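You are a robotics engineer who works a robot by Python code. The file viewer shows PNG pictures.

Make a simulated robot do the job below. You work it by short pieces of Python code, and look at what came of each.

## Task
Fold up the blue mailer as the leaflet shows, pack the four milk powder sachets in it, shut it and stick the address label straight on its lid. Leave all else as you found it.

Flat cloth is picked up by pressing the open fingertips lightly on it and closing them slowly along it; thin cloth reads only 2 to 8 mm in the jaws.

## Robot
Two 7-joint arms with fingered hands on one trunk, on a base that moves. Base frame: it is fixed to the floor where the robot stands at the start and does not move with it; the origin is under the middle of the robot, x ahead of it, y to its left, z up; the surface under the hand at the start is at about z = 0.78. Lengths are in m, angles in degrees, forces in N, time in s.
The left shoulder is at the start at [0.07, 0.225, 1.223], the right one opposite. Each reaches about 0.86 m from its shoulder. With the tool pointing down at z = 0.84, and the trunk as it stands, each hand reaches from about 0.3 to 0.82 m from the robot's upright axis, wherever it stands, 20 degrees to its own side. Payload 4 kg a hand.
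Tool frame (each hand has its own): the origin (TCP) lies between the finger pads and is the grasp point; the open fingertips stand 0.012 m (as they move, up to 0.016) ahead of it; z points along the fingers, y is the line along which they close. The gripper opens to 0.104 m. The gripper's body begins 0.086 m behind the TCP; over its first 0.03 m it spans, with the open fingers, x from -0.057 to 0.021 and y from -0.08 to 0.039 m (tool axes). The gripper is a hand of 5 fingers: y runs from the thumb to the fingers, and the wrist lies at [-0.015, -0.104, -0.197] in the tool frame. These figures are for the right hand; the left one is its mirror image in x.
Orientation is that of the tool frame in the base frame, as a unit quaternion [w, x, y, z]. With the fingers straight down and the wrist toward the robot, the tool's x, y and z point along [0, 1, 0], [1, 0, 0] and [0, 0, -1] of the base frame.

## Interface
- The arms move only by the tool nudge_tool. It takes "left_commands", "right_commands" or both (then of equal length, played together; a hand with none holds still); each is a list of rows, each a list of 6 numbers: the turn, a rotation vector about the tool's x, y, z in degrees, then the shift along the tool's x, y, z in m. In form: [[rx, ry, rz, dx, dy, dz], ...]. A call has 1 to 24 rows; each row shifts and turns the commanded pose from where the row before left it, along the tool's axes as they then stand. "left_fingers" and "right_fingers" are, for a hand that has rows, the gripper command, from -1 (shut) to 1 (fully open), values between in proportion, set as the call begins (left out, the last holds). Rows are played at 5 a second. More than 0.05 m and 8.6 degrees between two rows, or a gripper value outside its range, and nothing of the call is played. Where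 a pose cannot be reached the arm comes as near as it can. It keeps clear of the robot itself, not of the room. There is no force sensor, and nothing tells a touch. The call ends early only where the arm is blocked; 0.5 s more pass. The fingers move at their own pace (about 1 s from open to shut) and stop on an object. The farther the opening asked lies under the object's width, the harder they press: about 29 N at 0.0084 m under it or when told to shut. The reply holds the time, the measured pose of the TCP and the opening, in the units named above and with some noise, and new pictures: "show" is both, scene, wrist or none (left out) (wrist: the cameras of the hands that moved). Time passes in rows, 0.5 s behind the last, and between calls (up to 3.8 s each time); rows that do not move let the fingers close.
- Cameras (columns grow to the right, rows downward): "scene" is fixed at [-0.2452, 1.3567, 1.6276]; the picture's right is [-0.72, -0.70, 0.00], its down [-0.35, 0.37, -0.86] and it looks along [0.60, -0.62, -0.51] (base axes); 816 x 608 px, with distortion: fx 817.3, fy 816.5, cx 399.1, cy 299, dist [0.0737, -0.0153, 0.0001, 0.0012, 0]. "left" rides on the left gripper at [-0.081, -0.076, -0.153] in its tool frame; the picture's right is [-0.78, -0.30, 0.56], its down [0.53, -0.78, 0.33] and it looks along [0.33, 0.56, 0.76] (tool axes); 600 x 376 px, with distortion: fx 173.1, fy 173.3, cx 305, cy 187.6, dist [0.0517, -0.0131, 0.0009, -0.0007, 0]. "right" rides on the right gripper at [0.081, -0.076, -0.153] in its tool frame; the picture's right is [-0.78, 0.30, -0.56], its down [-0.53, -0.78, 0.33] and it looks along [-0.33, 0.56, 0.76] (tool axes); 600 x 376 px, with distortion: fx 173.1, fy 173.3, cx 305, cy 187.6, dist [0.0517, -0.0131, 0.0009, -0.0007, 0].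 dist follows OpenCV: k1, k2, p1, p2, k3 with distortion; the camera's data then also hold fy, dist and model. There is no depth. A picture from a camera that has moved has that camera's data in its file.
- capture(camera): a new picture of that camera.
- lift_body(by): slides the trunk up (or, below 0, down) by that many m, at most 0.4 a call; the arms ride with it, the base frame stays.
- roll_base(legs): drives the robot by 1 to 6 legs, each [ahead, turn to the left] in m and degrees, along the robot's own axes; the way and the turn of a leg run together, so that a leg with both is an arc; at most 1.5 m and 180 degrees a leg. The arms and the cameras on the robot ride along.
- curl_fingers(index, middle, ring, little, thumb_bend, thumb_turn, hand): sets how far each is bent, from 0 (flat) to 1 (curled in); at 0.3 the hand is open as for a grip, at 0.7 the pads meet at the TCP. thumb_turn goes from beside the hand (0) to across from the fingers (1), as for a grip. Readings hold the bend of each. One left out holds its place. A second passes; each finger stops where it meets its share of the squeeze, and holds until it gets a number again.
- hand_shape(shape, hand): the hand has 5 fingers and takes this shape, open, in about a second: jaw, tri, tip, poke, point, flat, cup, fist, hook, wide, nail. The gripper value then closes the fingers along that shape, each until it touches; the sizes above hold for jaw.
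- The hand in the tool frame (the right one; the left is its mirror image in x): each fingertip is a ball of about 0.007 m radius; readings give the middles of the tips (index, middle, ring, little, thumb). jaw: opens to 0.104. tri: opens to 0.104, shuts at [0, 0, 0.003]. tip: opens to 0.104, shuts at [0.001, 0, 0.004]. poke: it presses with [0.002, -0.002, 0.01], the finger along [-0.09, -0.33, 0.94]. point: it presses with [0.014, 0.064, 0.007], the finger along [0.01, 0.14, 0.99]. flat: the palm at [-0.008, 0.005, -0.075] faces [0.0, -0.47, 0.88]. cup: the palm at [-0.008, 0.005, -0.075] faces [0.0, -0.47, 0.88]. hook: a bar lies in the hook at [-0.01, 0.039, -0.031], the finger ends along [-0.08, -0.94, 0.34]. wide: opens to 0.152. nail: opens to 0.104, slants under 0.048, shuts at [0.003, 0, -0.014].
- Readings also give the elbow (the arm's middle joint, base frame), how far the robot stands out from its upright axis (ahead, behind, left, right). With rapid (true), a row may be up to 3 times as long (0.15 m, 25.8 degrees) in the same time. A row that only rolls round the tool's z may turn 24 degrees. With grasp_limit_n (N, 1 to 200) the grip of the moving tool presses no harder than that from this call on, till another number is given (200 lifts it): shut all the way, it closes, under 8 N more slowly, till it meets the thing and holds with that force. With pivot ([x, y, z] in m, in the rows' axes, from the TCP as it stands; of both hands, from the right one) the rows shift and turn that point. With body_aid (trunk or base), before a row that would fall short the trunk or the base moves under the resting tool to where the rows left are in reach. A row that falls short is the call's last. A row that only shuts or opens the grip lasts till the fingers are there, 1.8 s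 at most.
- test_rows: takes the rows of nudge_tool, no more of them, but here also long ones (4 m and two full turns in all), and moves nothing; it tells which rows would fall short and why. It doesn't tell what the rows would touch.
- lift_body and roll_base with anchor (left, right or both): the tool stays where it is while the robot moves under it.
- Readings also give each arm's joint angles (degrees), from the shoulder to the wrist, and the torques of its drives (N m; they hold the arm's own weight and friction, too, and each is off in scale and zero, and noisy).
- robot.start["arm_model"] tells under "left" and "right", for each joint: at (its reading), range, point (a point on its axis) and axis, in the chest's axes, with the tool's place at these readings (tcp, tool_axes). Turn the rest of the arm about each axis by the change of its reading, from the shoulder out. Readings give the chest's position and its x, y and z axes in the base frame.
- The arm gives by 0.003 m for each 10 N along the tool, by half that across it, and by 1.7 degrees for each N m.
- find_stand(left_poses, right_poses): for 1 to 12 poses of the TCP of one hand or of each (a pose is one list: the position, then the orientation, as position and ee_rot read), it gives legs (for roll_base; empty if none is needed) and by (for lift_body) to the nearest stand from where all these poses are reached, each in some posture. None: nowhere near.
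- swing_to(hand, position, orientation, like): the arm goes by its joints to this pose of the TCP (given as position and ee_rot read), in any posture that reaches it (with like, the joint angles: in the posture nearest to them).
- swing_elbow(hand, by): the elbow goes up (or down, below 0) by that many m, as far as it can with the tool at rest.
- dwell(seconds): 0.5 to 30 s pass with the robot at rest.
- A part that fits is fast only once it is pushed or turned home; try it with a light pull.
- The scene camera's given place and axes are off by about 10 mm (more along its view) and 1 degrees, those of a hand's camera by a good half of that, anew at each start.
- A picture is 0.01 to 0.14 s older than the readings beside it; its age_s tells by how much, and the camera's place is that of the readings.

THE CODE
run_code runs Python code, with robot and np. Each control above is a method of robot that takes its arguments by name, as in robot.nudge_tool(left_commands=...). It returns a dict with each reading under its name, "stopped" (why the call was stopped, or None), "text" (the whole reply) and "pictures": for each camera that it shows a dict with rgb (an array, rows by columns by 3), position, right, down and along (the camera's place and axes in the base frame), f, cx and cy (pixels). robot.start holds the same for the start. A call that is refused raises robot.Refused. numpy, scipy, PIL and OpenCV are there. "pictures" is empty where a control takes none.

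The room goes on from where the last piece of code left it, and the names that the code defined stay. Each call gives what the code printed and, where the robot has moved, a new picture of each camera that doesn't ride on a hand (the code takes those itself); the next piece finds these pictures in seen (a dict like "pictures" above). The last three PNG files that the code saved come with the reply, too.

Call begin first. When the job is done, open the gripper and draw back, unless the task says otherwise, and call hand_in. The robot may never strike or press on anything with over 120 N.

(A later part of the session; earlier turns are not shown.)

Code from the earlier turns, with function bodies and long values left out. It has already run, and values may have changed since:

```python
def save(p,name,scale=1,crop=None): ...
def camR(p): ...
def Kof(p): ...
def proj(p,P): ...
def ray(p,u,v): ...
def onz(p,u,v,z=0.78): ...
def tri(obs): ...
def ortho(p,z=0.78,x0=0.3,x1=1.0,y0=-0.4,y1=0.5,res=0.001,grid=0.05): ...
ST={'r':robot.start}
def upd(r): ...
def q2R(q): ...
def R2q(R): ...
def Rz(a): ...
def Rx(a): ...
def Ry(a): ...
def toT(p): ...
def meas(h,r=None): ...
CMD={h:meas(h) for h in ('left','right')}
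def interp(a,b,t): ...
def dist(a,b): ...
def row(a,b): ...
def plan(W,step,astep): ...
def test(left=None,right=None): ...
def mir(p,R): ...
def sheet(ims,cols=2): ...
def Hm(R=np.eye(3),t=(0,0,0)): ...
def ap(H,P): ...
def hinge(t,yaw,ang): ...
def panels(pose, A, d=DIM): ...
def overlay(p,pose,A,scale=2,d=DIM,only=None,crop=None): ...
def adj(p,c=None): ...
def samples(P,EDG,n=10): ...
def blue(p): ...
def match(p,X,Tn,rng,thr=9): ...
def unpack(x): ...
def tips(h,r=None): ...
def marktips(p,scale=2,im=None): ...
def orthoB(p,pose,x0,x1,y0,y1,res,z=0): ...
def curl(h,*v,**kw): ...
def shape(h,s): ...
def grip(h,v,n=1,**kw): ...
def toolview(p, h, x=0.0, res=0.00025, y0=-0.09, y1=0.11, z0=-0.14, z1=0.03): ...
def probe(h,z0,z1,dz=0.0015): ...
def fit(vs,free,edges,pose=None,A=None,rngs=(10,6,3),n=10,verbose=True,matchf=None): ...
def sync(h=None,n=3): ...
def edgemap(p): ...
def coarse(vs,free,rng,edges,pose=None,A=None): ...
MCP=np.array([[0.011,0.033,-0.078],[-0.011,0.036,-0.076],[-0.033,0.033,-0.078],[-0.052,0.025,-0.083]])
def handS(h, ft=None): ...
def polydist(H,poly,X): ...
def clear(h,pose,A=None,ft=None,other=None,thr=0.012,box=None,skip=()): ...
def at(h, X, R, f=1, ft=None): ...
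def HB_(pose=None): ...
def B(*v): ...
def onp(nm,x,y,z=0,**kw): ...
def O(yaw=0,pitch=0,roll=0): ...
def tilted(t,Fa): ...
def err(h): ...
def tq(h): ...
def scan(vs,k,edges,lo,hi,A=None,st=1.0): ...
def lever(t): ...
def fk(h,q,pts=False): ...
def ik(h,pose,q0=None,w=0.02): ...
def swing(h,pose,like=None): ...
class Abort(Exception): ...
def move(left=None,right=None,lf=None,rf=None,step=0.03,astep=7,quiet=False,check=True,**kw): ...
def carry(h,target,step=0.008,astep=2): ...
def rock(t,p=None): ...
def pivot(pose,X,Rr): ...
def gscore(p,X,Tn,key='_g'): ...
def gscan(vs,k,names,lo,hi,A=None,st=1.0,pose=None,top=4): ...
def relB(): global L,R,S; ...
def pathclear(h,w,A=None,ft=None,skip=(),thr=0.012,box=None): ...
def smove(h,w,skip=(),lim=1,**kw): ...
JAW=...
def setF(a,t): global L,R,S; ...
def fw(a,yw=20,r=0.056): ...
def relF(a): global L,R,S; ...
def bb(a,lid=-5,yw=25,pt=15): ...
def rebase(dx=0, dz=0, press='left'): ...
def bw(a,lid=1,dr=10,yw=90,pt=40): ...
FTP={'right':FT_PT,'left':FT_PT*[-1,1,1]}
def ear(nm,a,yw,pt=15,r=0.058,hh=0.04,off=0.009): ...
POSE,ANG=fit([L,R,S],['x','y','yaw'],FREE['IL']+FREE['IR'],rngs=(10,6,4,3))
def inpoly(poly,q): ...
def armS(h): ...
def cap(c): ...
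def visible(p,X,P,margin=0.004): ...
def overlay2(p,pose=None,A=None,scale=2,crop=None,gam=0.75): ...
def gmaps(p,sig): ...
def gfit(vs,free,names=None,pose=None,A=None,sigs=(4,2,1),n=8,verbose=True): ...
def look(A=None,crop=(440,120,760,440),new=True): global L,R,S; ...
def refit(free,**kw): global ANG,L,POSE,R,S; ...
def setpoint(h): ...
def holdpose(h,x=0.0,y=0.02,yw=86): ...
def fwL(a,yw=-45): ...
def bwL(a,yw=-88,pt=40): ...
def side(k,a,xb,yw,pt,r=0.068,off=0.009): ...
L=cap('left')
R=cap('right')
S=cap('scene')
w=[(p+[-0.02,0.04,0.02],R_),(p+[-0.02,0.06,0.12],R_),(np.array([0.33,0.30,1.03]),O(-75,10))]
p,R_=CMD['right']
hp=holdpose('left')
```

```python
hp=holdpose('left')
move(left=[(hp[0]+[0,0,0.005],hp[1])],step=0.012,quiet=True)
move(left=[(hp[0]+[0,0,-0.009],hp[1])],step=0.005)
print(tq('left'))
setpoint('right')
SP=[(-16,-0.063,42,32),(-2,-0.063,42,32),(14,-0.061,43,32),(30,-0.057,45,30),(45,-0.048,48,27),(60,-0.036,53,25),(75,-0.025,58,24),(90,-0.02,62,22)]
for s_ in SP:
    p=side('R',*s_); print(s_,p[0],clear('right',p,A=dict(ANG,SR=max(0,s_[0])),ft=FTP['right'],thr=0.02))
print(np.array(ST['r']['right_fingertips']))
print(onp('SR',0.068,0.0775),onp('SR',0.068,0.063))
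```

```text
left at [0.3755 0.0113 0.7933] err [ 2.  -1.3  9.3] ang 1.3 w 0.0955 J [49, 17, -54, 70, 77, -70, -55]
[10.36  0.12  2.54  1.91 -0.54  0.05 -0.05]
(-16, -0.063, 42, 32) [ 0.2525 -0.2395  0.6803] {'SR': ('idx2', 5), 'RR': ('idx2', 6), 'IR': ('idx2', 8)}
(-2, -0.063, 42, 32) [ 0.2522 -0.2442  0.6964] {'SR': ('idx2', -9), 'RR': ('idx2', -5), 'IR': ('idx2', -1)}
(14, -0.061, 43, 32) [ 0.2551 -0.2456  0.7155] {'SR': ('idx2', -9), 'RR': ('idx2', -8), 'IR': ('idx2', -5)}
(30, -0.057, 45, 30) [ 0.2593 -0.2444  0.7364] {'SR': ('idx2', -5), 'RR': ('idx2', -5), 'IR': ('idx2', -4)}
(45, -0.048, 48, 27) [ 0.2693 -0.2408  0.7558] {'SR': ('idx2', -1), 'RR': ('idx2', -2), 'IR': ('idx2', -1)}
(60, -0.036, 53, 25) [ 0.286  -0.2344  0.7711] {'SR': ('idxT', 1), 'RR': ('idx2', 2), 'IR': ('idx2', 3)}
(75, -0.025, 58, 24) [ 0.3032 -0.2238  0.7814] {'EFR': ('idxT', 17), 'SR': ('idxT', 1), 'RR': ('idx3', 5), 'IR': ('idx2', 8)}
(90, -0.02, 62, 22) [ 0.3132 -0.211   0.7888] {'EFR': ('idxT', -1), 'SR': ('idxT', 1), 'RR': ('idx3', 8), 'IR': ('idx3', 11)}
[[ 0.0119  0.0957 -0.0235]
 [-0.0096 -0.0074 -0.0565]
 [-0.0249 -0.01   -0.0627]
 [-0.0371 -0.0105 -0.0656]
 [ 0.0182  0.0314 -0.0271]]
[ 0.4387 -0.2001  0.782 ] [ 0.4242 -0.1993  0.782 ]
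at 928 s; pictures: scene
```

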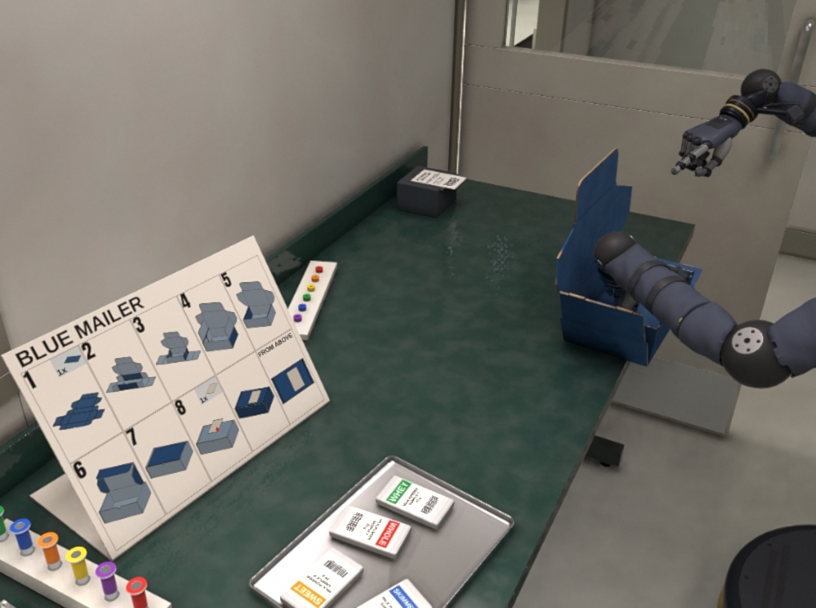

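```python
SPR=[(-16,-0.058,42,38),(-2,-0.058,42,38),(14,-0.058,43,36),(30,-0.055,45,32),(45,-0.048,48,28),(60,-0.036,53,25),(75,-0.025,58,24),(90,-0.02,62,22)]
p0=side('R',*SPR[0]); pre=(p0[0]+[-0.048,0,0],p0[1])
w=[(pre[0]+[0,-0.01,0.17],pre[1]),pre]
print(pathclear('right',w,thr=0.02))
print(test(right=w+[p0]+[side('R',*s_) for s_ in SPR[1:]]) if False else '')
smove('right',w,step=0.035)
smove('right',[p0],skip=('SR','RR','IR'),step=0.015)
R=cap('right'); save(overlay2(R,scale=2),'c.png')
```

```text
{}

right at [ 0.2161 -0.2338  0.6724] err [ 0.3  0.9 -1.1] ang 0.3 w 0.0506 J [-23, 17, 9, 92, 108, -45, -102]
right at [ 0.264  -0.233   0.6718] err [ 0.2  1.7 -1.7] ang 0.1 w 0.0506 J [-15, 18, 6, 86, 106, -44, -99]
at 935 s; pictures: scene, c.png
```

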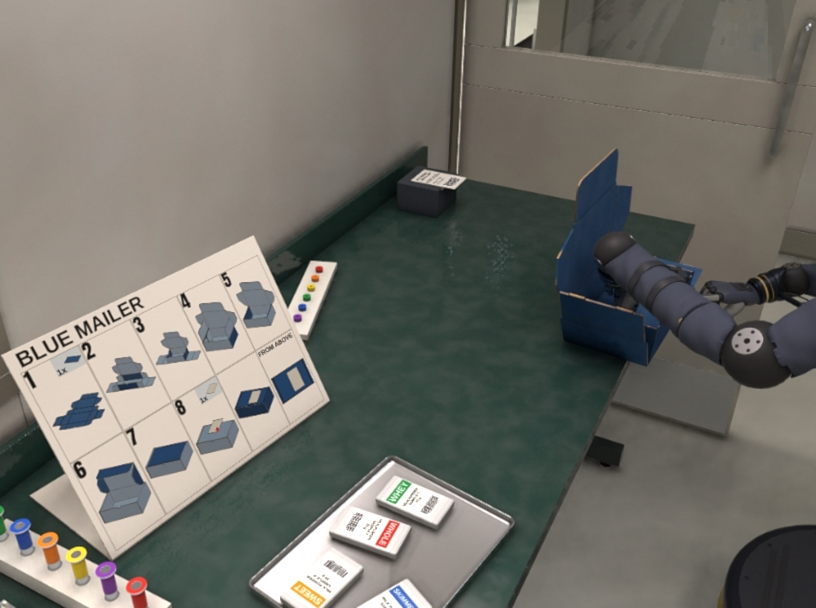

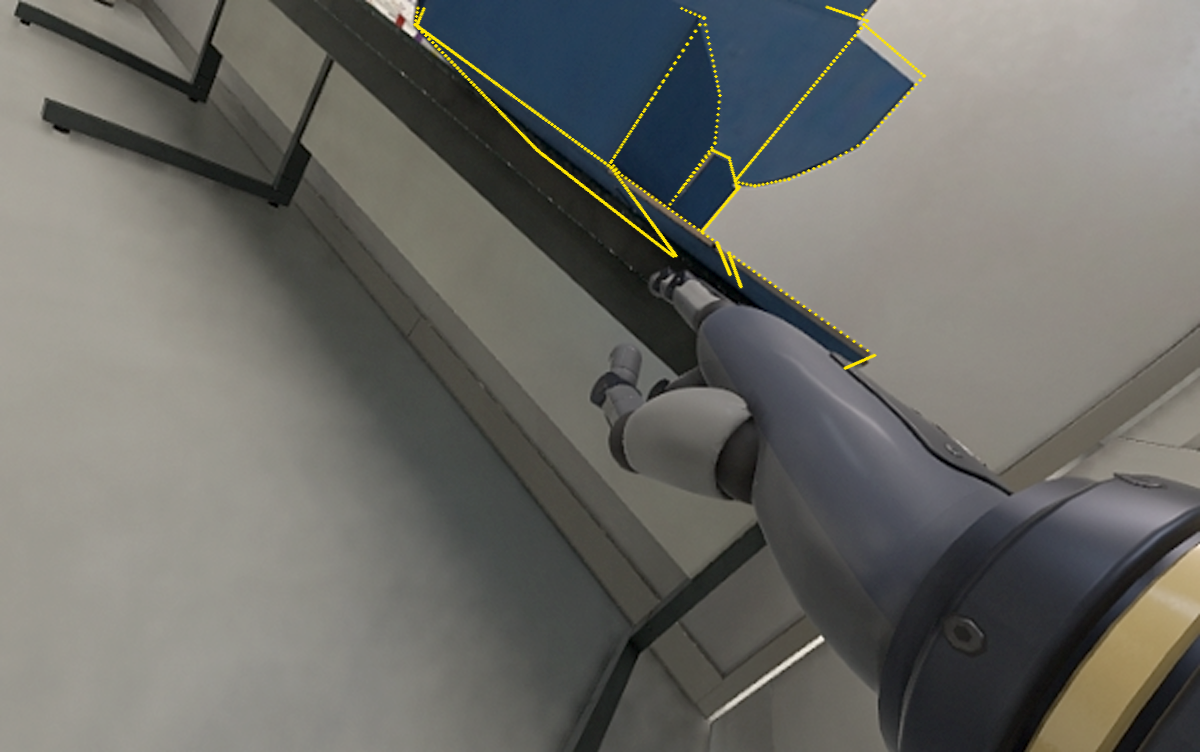

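```python
smove('right',[side('R',*s_) for s_ in SPR[1:5]],skip=('SR','RR','IR'),step=0.012)
ANG['SR']=45
refit(['SR'],sigs=(5,2))
save(overlay2(L,scale=2),'b.png');save(overlay2(R,scale=2),'c.png')
```

```text
right at [ 0.2715 -0.2402  0.7536] err [ 1.3 -0.2 -0.8] ang 0.1 w 0.0481 J [-14, 36, -1, 104, 89, -41, -64]
gfit 2.47 {'SR': 44.5}
at 940 s; pictures: scene, b.png, c.png
```

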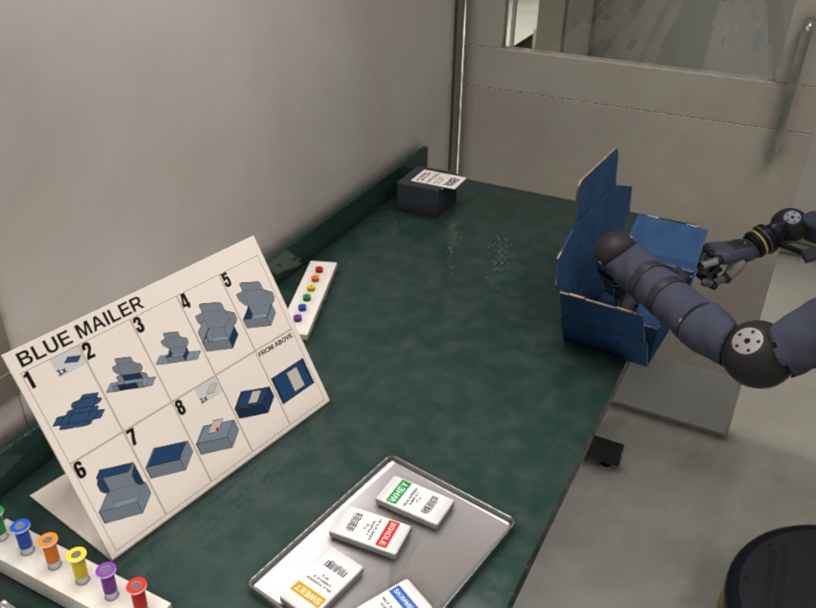

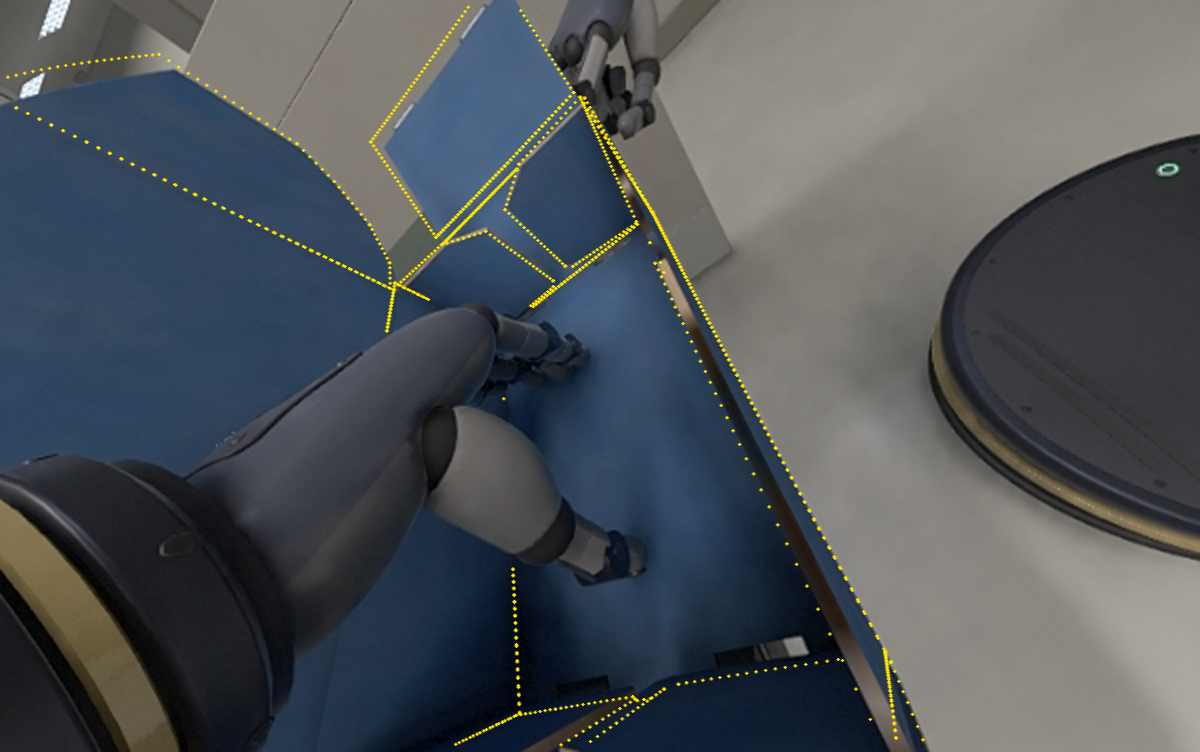

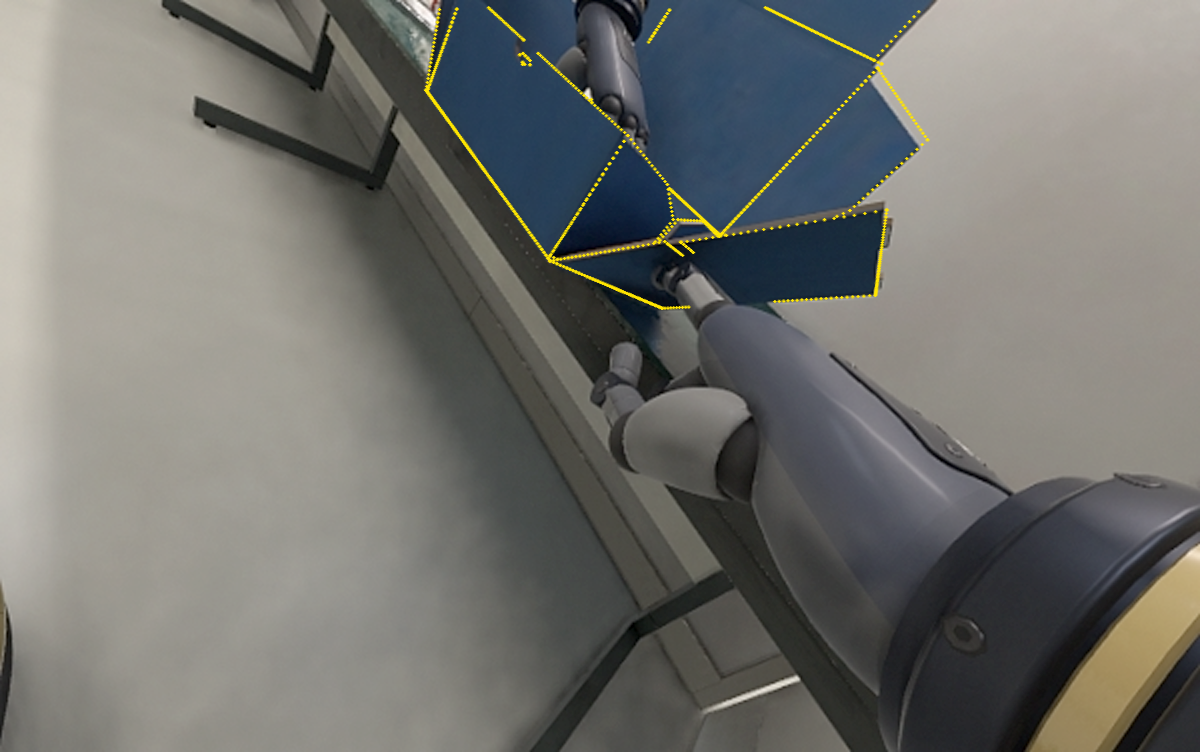

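```python
smove('right',[side('R',*s_) for s_ in SPR[5:]],skip=('SR','RR','IR','EFR'),step=0.012)
ANG['SR']=90
upd(robot.dwell(seconds=25))
refit(['SR','x','y','yaw','DR'],sigs=(3,1.5))
print(POSE,ANG)
save(overlay2(L,scale=2),'b.png');save(overlay2(R,scale=2),'c.png')
```

```text
right at [ 0.3137 -0.2103  0.7866] err [ 0.5  0.7 -2.2] ang 0.2 w 0.0548 J [6, 39, -12, 98, 86, -55, -58]
gfit 2.50 {'SR': 89.2, 'x': 0.3738, 'y': -0.0097, 'yaw': -3.3, 'DR': 6.5}
[ 0.3738 -0.0097  0.782  -3.3375] {'F': 88.75, 'B': 87.125, 'Lid': 0.5, 'T': 0, 'DL': 0, 'DR': 6.5, 'EFL': 90.625, 'EFR': 85.875, 'EBL': 89.875, 'EBR': 92.25, 'SL': 60.75, 'SR': 89.25, 'RL': 0, 'RR': 0, 'IL': 0, 'IR': 0}
at 970 s; pictures: scene, b.png, c.png
```

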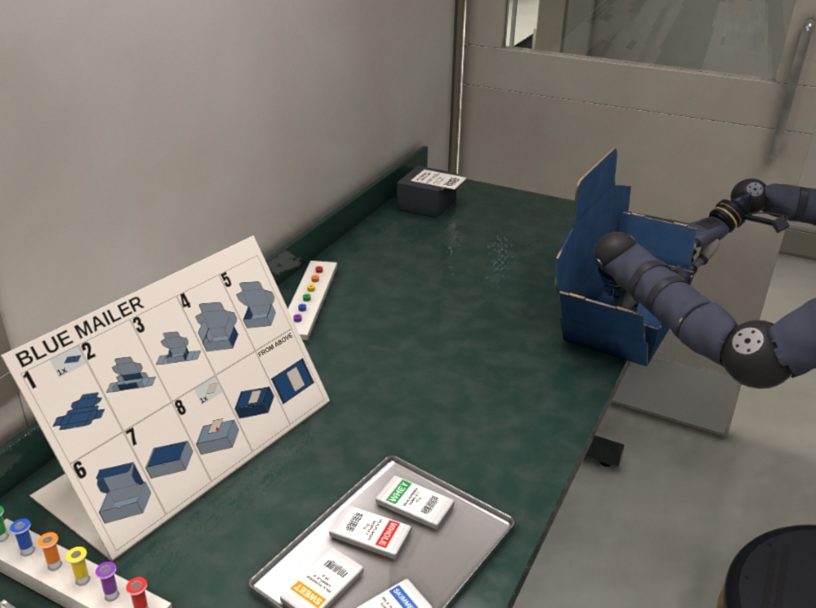

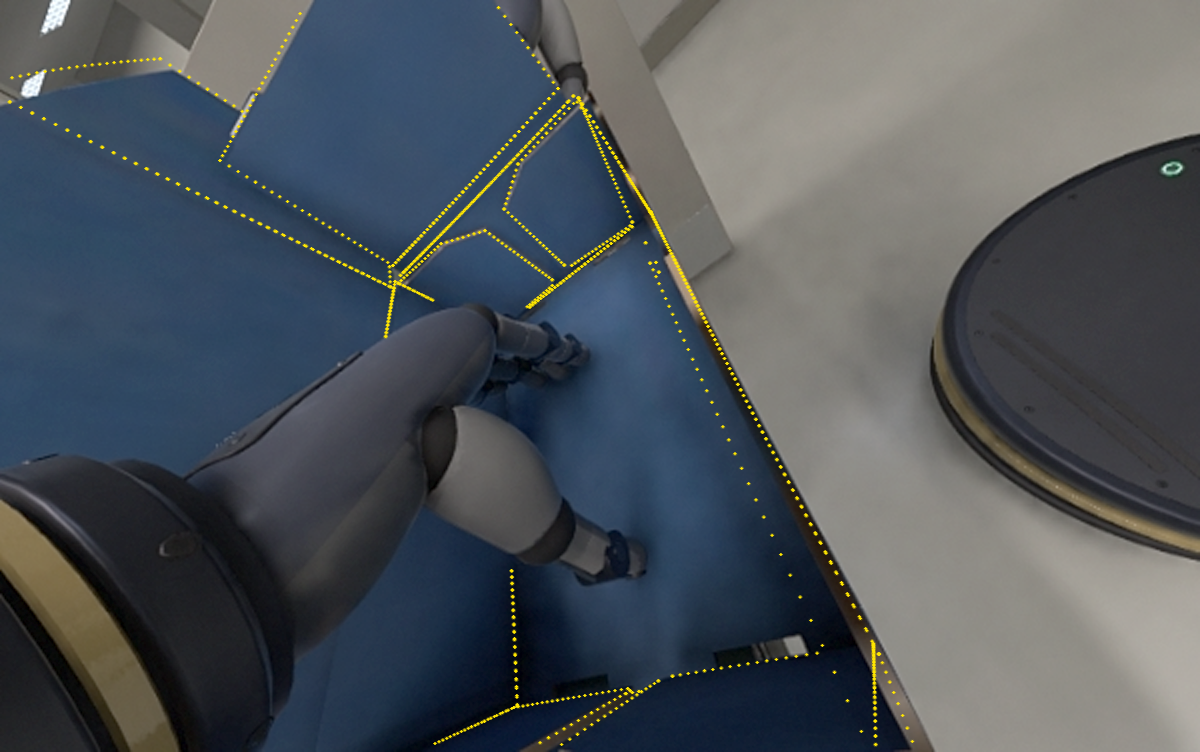

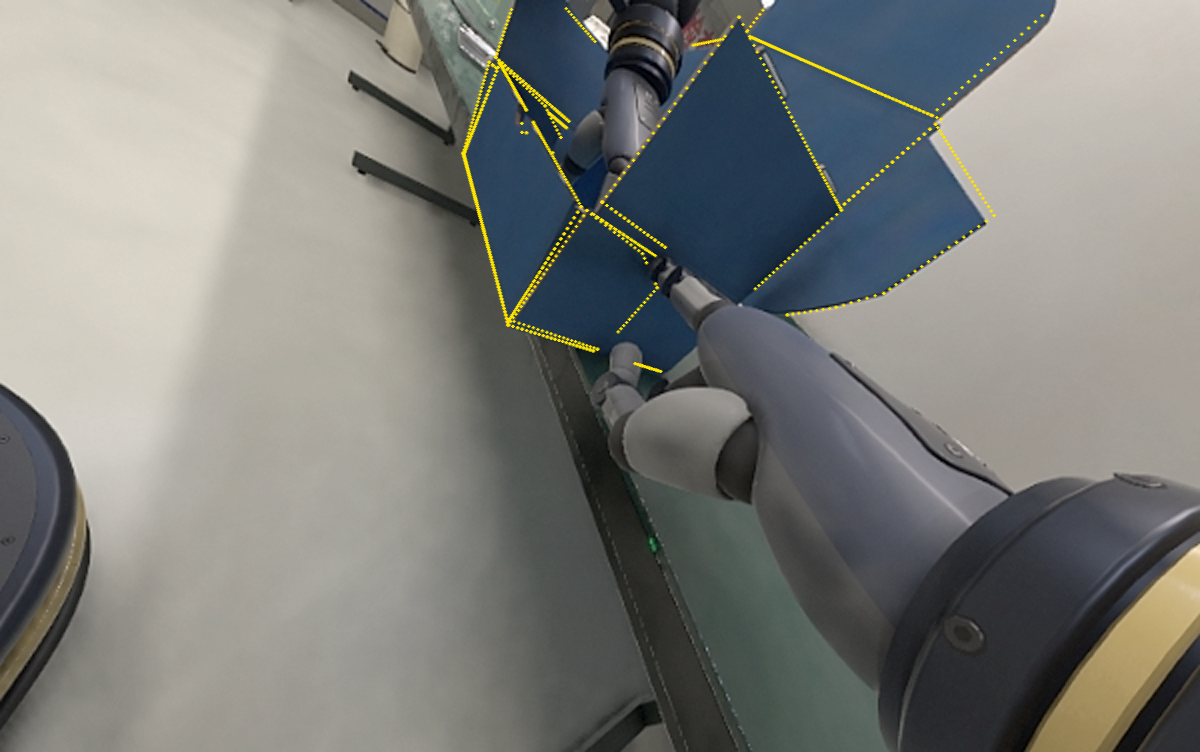

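```python
POSE=np.array([0.3730,-0.0083,0.782,-3.4])
smove('right',[side('R',*SPR[6]),side('R',*SPR[5]),side('R',*SPR[4])],skip=('SR','RR','IR','EFR'),step=0.014)
ANG['SR']=62
p,R_=CMD['right']
smove('right',[(p+[-0.02,-0.05,0.01],R_),(p+[-0.02,-0.08,0.12],R_),(np.array([0.33,-0.33,0.95]),O(75,25))],skip=('SR','RR','IR'),step=0.03)
shape('right','jaw')
GT={}
for g in (-0.85,-0.5,0,0.5,1):
    grip('right',g,4); GT[g]=np.array(ST['r']['right_fingertips']); print(g,ST['r']['right_width'],GT[g].tolist())
refit(['SR','SL','F','B'],sigs=(5,2.5,1.5))
print(ANG)
save(overlay2(R,scale=2),'c.png')
```

```text
right at [ 0.2712 -0.2399  0.7537] err [ 0.7  0.9 -0.7] ang 0.3 w 0.048 J [-14, 36, -1, 103, 89, -40, -64]
right at [ 0.3305 -0.3308  0.9508] err [ 0.5 -0.8  0.8] ang 0.3 w 0.0504 J [27, 54, -10, 83, 114, -84, -69]
-0.85 0.0071 [[0.0059, 0.0105, 0.0037], [-0.0103, 0.0114, 0.0043], [-0.0271, 0.0128, -0.0001], [-0.0435, 0.0141, -0.012], [0.0006, -0.0127, 0.0031]]
-0.5 0.025 [[0.0055, 0.0197, 0.0037], [-0.0108, 0.0204, 0.0043], [-0.0272, 0.0211, -0.0002], [-0.0429, 0.0219, -0.0119], [0.0001, -0.0198, 0.003]]
0 0.0506 [[0.0063, 0.0331, 0.0043], [-0.0111, 0.0329, 0.0041], [-0.0267, 0.032, -0.0004], [-0.0421, 0.035, -0.0118], [0.0, -0.0335, 0.0033]]
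0.5 0.0795 [[0.006, 0.0457, 0.0042], [-0.0111, 0.0463, 0.0042], [-0.0278, 0.0457, 0.0005], [-0.0434, 0.0476, -0.0144], [-0.0003, -0.0475, 0.0027]]
1 0.0965 [[0.0057, 0.0578, 0.0033], [-0.0111, 0.0596, 0.0041], [-0.0278, 0.0586, 0.0001], [-0.0424, 0.0538, -0.0187], [0.0005, -0.0596, 0.0023]]
gfit 2.62 {'SR': 57.6, 'SL': 60.4, 'F': 86.0, 'B': 87.1}
{'F': 86.0, 'B': 87.125, 'Lid': 0.5, 'T': 0, 'DL': 0, 'DR': 6.5, 'EFL': 90.625, 'EFR': 85.875, 'EBL': 89.875, 'EBR': 92.25, 'SL': 60.375, 'SR': 57.625, 'RL': 0, 'RR': 0, 'IL': 0, 'IR': 0}
at 993 s; pictures: scene, c.png
```

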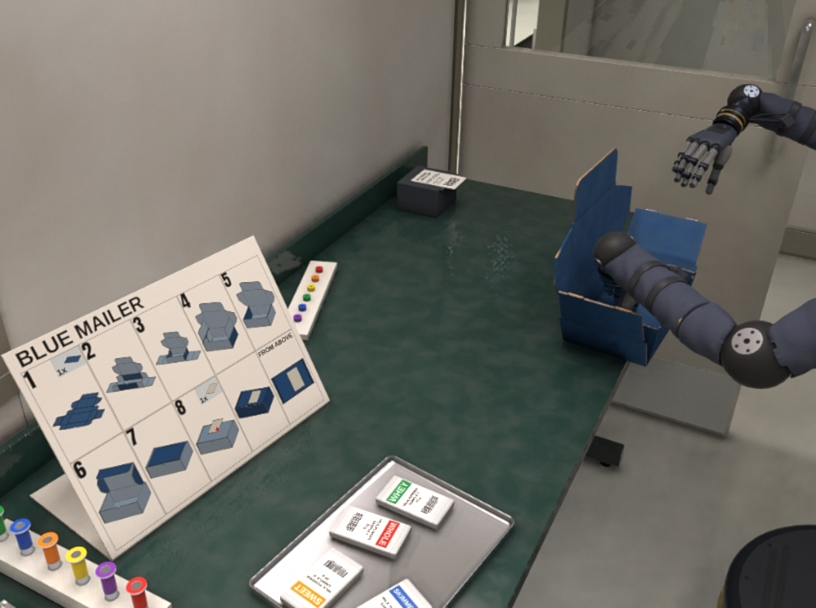

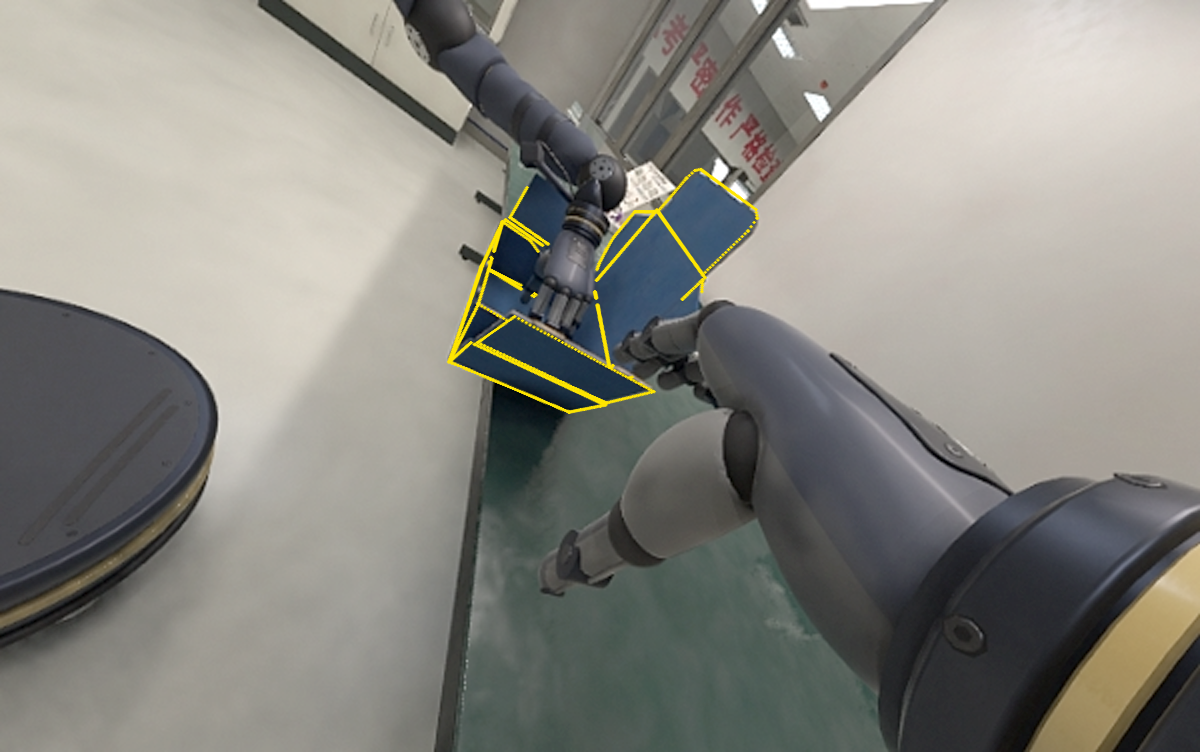

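```python
def ftg(h,g):
    hy=0.007+0.026*(g+1); f=np.array([[0.006,hy,0.004],[-0.011,hy,0.0042],[-0.0275,hy,0],[-0.043,hy+0.002,-0.013],[0,-hy-0.0005,0.003]])
    return f*([-1,1,1] if h=='left' else 1)
def Binv(X): return ap(np.linalg.inv(HB_()),X)
def rollA(k,S_,ph): return dict(ANG,**{'S'+k:S_,'R'+k:ph/2,'I'+k:ph/2})
def rollp(k,S_,ph,pt,g=None,r=0.058,xb=-0.001,ty=0.1288,off=0.0082):
    h='left' if k=='L' else 'right'; s=1 if k=='L' else -1
    X=onp('I'+k,r,-s*xb,-off,**{'S'+k:S_,'R'+k:ph/2,'I'+k:ph/2})
    if g is None:
        yf=s*Binv(X)[0][1]; d=(ty-yf)/np.cos(np.radians(pt)); g=((d-0.0005)/2-0.007)/0.026-1
    return at(h,X,O(POSE[3]-s*90,pt),1,ftg(h,g)),g
RP1=[(50,0,60),(60,0,58),(75,5,50),(88,15,42),(90,40,34),(90,65,28),(90,90,22)]
RP2=[(90,105,16),(90,120,9),(90,135,3),(90,148,0),(90,160,0),(90,170,0),(90,180,0)]
hold2=holdpose('left',x=-0.005,y=0.05,yw=88)
print('hold',clear('left',hold2,ft=ftg('left',0.1),thr=0.02))
for q in RP1+RP2:
    p,g=rollp('R',*q,g=0.32 if q in RP1 else None); A=rollA('R',q[0],q[1]); f=ftg('right',g)
    tp=Binv(p[0]+f@p[1].T)
    print(q,'g %.2f'%g,'mid',np.round(tp[1],3),'th',np.round(tp[4],3),clear('right',p,A,f,other=(hold2,ftg('left',0.1)),thr=0.008),'| holder',clear('left',hold2,A,ftg('left',0.1),thr=0.03).get('IR'))
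    
```

```text
hold {'bot': ('midT', -1), 'EFL': ('th1', 13), 'EBL': ('th2', 20), 'table': ('midT', 2)}
(50, 0, 60) g 0.32 mid [-0.001 -0.221  0.107] th [-0.012 -0.263  0.035] {'IR': ('mid2', -6)} | holder None
(60, 0, 58) g 0.32 mid [-0.001 -0.201  0.122] th [-0.012 -0.246  0.052] {'IR': ('mid2', -4)} | holder None
(75, 5, 50) g 0.32 mid [-0.001 -0.161  0.141] th [-0.012 -0.215  0.078] {'IR': ('mid2', 0)} | holder None
(88, 15, 42) g 0.32 mid [-0.001 -0.118  0.146] th [-0.012 -0.18   0.092] {'IR': ('midT', 0)} | holder None
(90, 40, 34) g 0.32 mid [-0.001 -0.087  0.137] th [-0.012 -0.157  0.092] {'IR': ('midT', 0)} | holder None
(90, 65, 28) g 0.32 mid [-0.001 -0.068  0.119] th [-0.012 -0.142  0.081] {'IR': ('midT', 0)} | holder None
(90, 90, 22) g 0.32 mid [-0.001 -0.058  0.094] th [-0.012 -0.135  0.064] {'EFR': ('thT', 4), 'SR': ('thT', 7), 'IR': ('midT', 0)} | holder None
(90, 105, 16) g 0.16 mid [-0.001 -0.057  0.078] th [-0.012 -0.129  0.059] {'EFR': ('thT', -2), 'SR': ('thT', 1), 'IR': ('midT', 0)} | holder ('ring1', 30)
(90, 120, 9) g 0.06 mid [-0.001 -0.06   0.063] th [-0.012 -0.129  0.053] {'EFR': ('thT', -2), 'SR': ('thT', 0), 'IR': ('midT', 0)} | holder None
(90, 135, 3) g -0.09 mid [-0.001 -0.067  0.048] th [-0.012 -0.129  0.046] {'EFR': ('thT', -2), 'SR': ('thT', 0), 'IR': ('midT', 0)} | holder None
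(90, 148, 0) g -0.27 mid [-0.001 -0.076  0.038] th [-0.012 -0.129  0.039] {'EFR': ('thT', -2), 'SR': ('thT', 0), 'IR': ('midT', 0)} | holder None
(90, 160, 0) g -0.46 mid [-0.001 -0.086  0.031] th [-0.012 -0.129  0.032] {'EFR': ('thT', -2), 'SR': ('thT', 0), 'IR': ('midT', 0)} | holder None
(90, 170, 0) g -0.64 mid [-0.001 -0.095  0.026] th [-0.012 -0.129  0.027] {'EFR': ('thT', -2), 'SR': ('thT', 0), 'IR': ('midT', 0)} | holder None
(90, 180, 0) g -0.83 mid [-0.001 -0.105  0.023] th [-0.012 -0.129  0.024] {'EFR': ('thT', -2), 'EBR': ('ringT', 2), 'SR': ('thT', 0), 'IR': ('ringT', 0)} | holder None
at 993 s; pictures: none, as the robot has not moved
```

```python
p,R_=CMD['left']
move(left=(p+[0,0,0.022],R_),step=0.007,quiet=True)
grip('left',0.1,3)
smove('left',[(hold2[0]+[0,0,0.012],hold2[1])],skip=('bot','table'),step=0.015)
move(left=[(hold2[0]+[0,0,-0.009],hold2[1])],step=0.005)
grip('right',0.32,3)
p0,_=rollp('R',47,0,60,g=0.32)
print(pathclear('right',[(p0[0]+[0,-0.04,0.03],p0[1]),p0]))
smove('right',[(p0[0]+[0,-0.04,0.03],p0[1]),p0],step=0.025)
L=cap('left');R=cap('right')
save(overlay2(L,scale=2),'b.png');save(overlay2(R,scale=2),'c.png')
```

```text
near {'EFL': ('th2', 12, 1.0)}
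left at [0.37   0.0407 0.8068] err [-1.  -1.2  1.8] ang 0.4 w 0.057 J [50, 20, -53, 74, 79, -74, -56]
left at [0.3706 0.04   0.7941] err [-0.4 -1.9 10.1] ang 0.7 w 0.057 J [49, 20, -53, 72, 78, -73, -58]
{}
right at [ 0.3462 -0.2544  0.8486] err [ 0.   3.1 -0.9] ang 0.4 w 0.0694 J [34, 29, -10, 39, 124, -105, -103]
at 1005 s; pictures: scene, b.png, c.png
```

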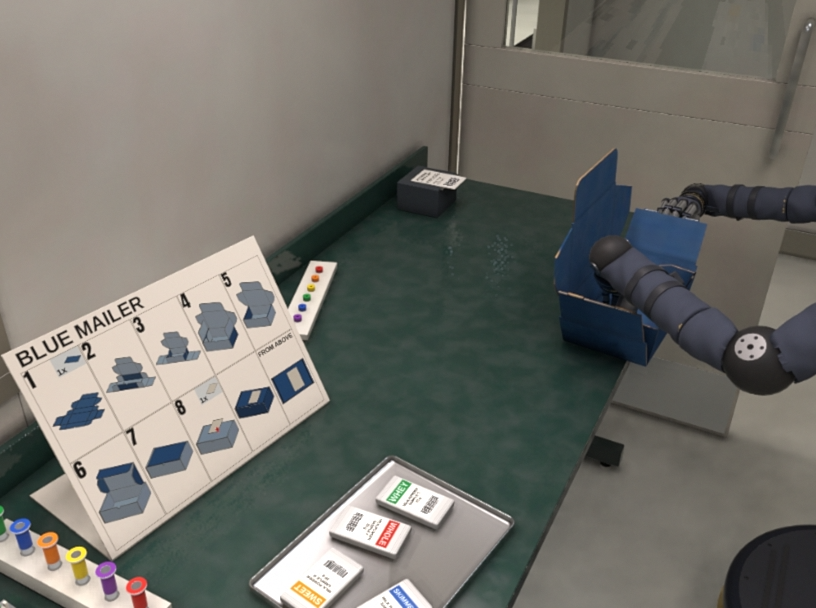

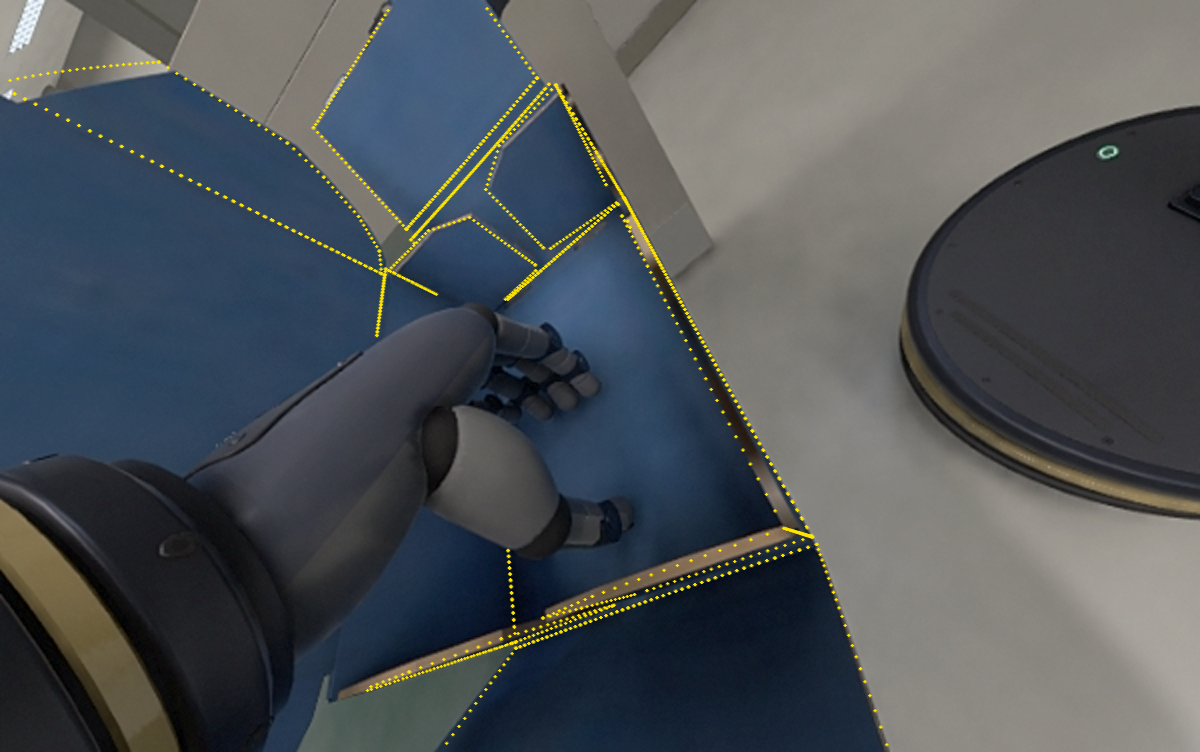

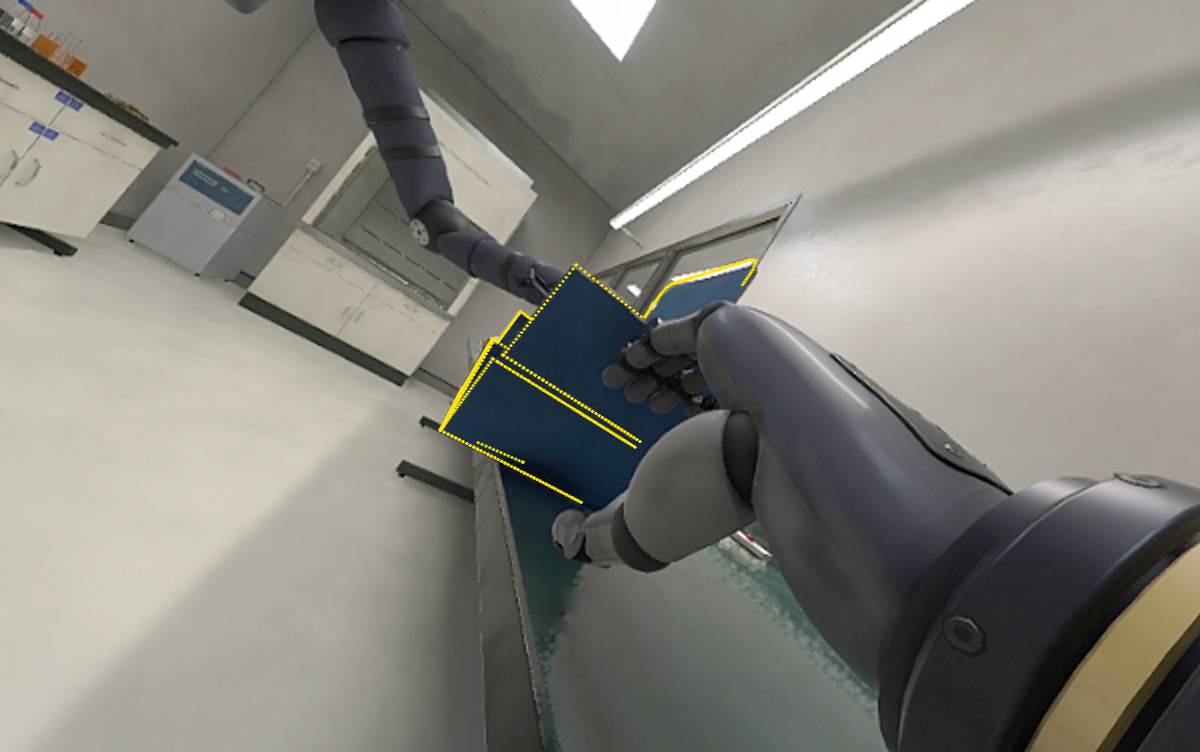

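```python
sk=('SR','RR','IR','EFR','EBR')
smove('right',[rollp('R',*q,g=0.32)[0] for q in RP1[1:5]],skip=sk,step=0.012,astep=4)
ANG.update(SR=90,RR=20,IR=20)
refit(['SR','RR','IR'],sigs=(4,2))
print(np.round(Binv(tips('right')),4))
save(overlay2(L,scale=2),'b.png');save(overlay2(R,scale=2),'c.png')
```

```text
right at [ 0.3548 -0.1318  0.8992] err [ 1.1 -0.7 -0.5] ang 0.3 w 0.0689 J [33, 32, -23, 81, 107, -77, -72]
gfit 2.33 {'SR': 90.5, 'RR': 21.5, 'IR': 20.0}
[[-0.0172 -0.0889  0.1364]
 [ 0.0001 -0.088   0.1372]
 [ 0.0161 -0.0896  0.1403]
 [ 0.0322 -0.095   0.1532]
 [-0.0102 -0.1562  0.0907]]
at 1009 s; pictures: scene, b.png, c.png
```

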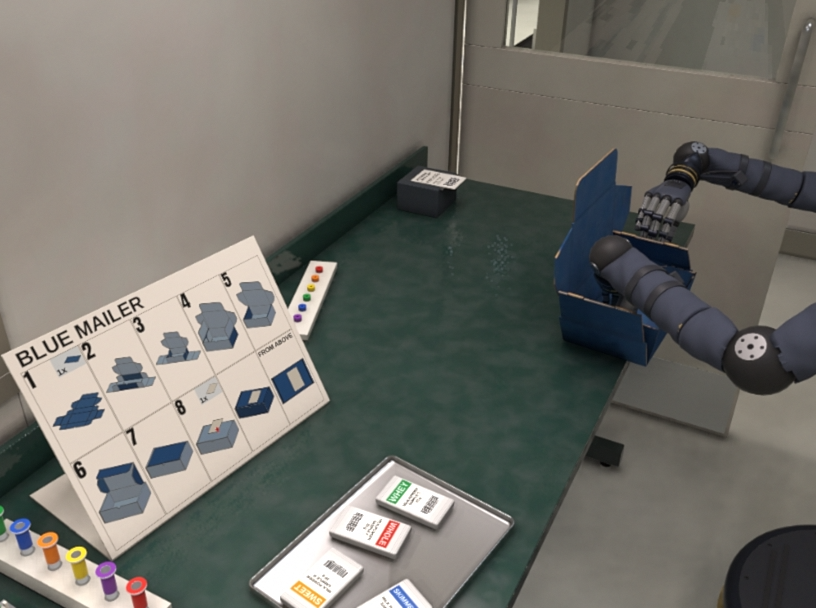

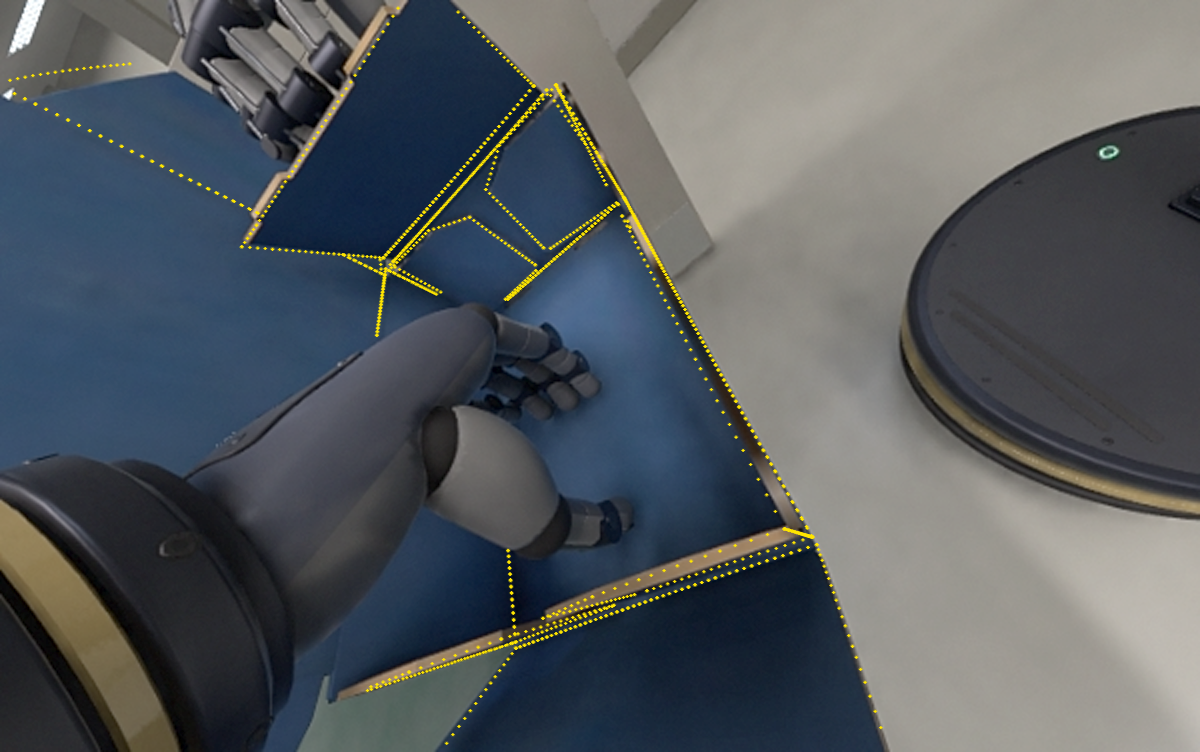

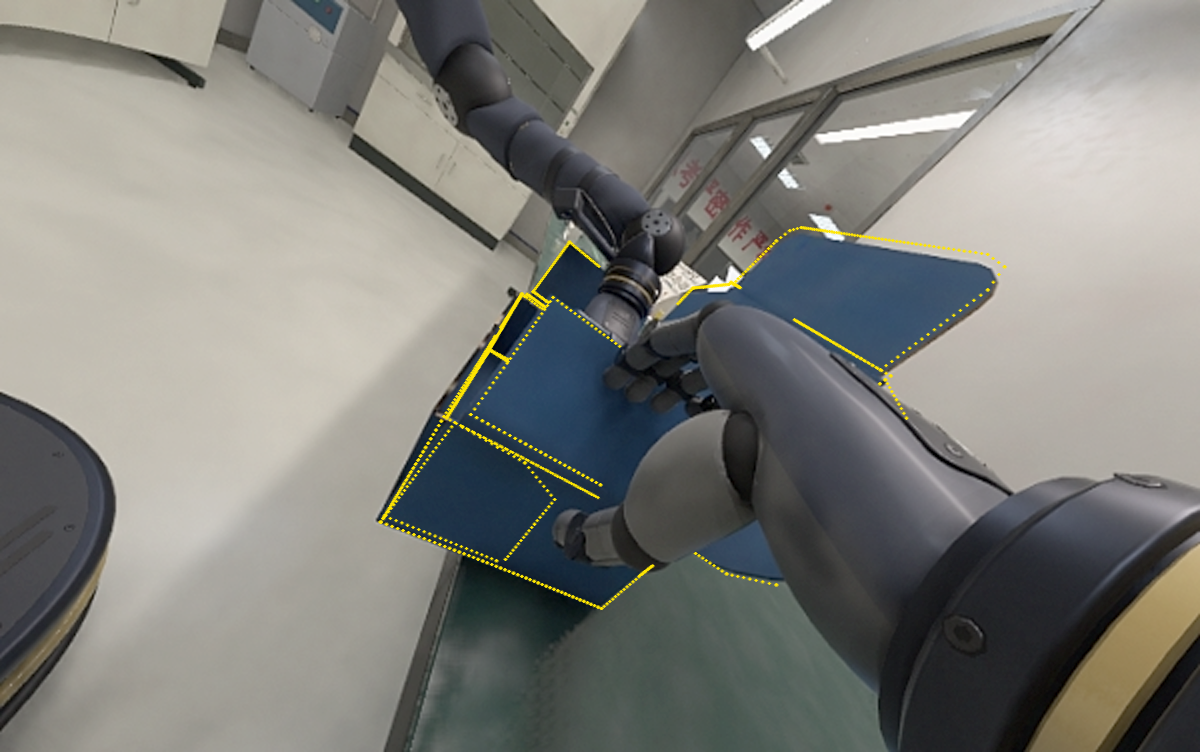

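```python
smove('right',[rollp('R',*q,g=0.32)[0] for q in RP1[5:]],skip=sk,step=0.01,astep=4)
def rollstep(k,q,**kw):
    h='left' if k=='L' else 'right'; p,g=rollp(k,*q,**kw)
    move(**{h:p,('lf' if k=='L' else 'rf'):g},step=0.01,astep=4,quiet=True)
    ANG.update({'S'+k:q[0],'R'+k:q[1]/2,'I'+k:q[1]/2}); t=Binv(tips(h))
    print(q,'g %.2f w %.4f'%(g,ST['r'][h+'_width']),'mid',np.round(t[1],4),'th',np.round(t[4],4),'err',np.round((meas(h)[0]-CMD[h][0])*1000,1))
for q in RP2[:2]: rollstep('R',q)
refit(['SR','RR','IR'],sigs=(4,2))
save(overlay2(L,scale=2),'b.png');save(overlay2(R,scale=2),'c.png')
```

```text
right at [ 0.3556 -0.1036  0.8639] err [ 0.4  1.2 -0.7] ang 0.2 w 0.0698 J [36, 31, -31, 83, 95, -74, -65]
(90, 105, 16) g 0.16 w 0.0586 mid [-0.0001 -0.0582  0.0782] th [-0.011  -0.1285  0.0598] err [ 0.5 -0.   0.4]
(90, 120, 9) g 0.06 w 0.0545 mid [-0.0006 -0.0568  0.0623] th [-0.0121 -0.1249  0.0528] err [ 0.2  2.1 -0.3]
gfit 2.41 {'SR': 94.0, 'RR': 64.0, 'IR': 52.0}
at 1012 s; pictures: scene, b.png, c.png
```

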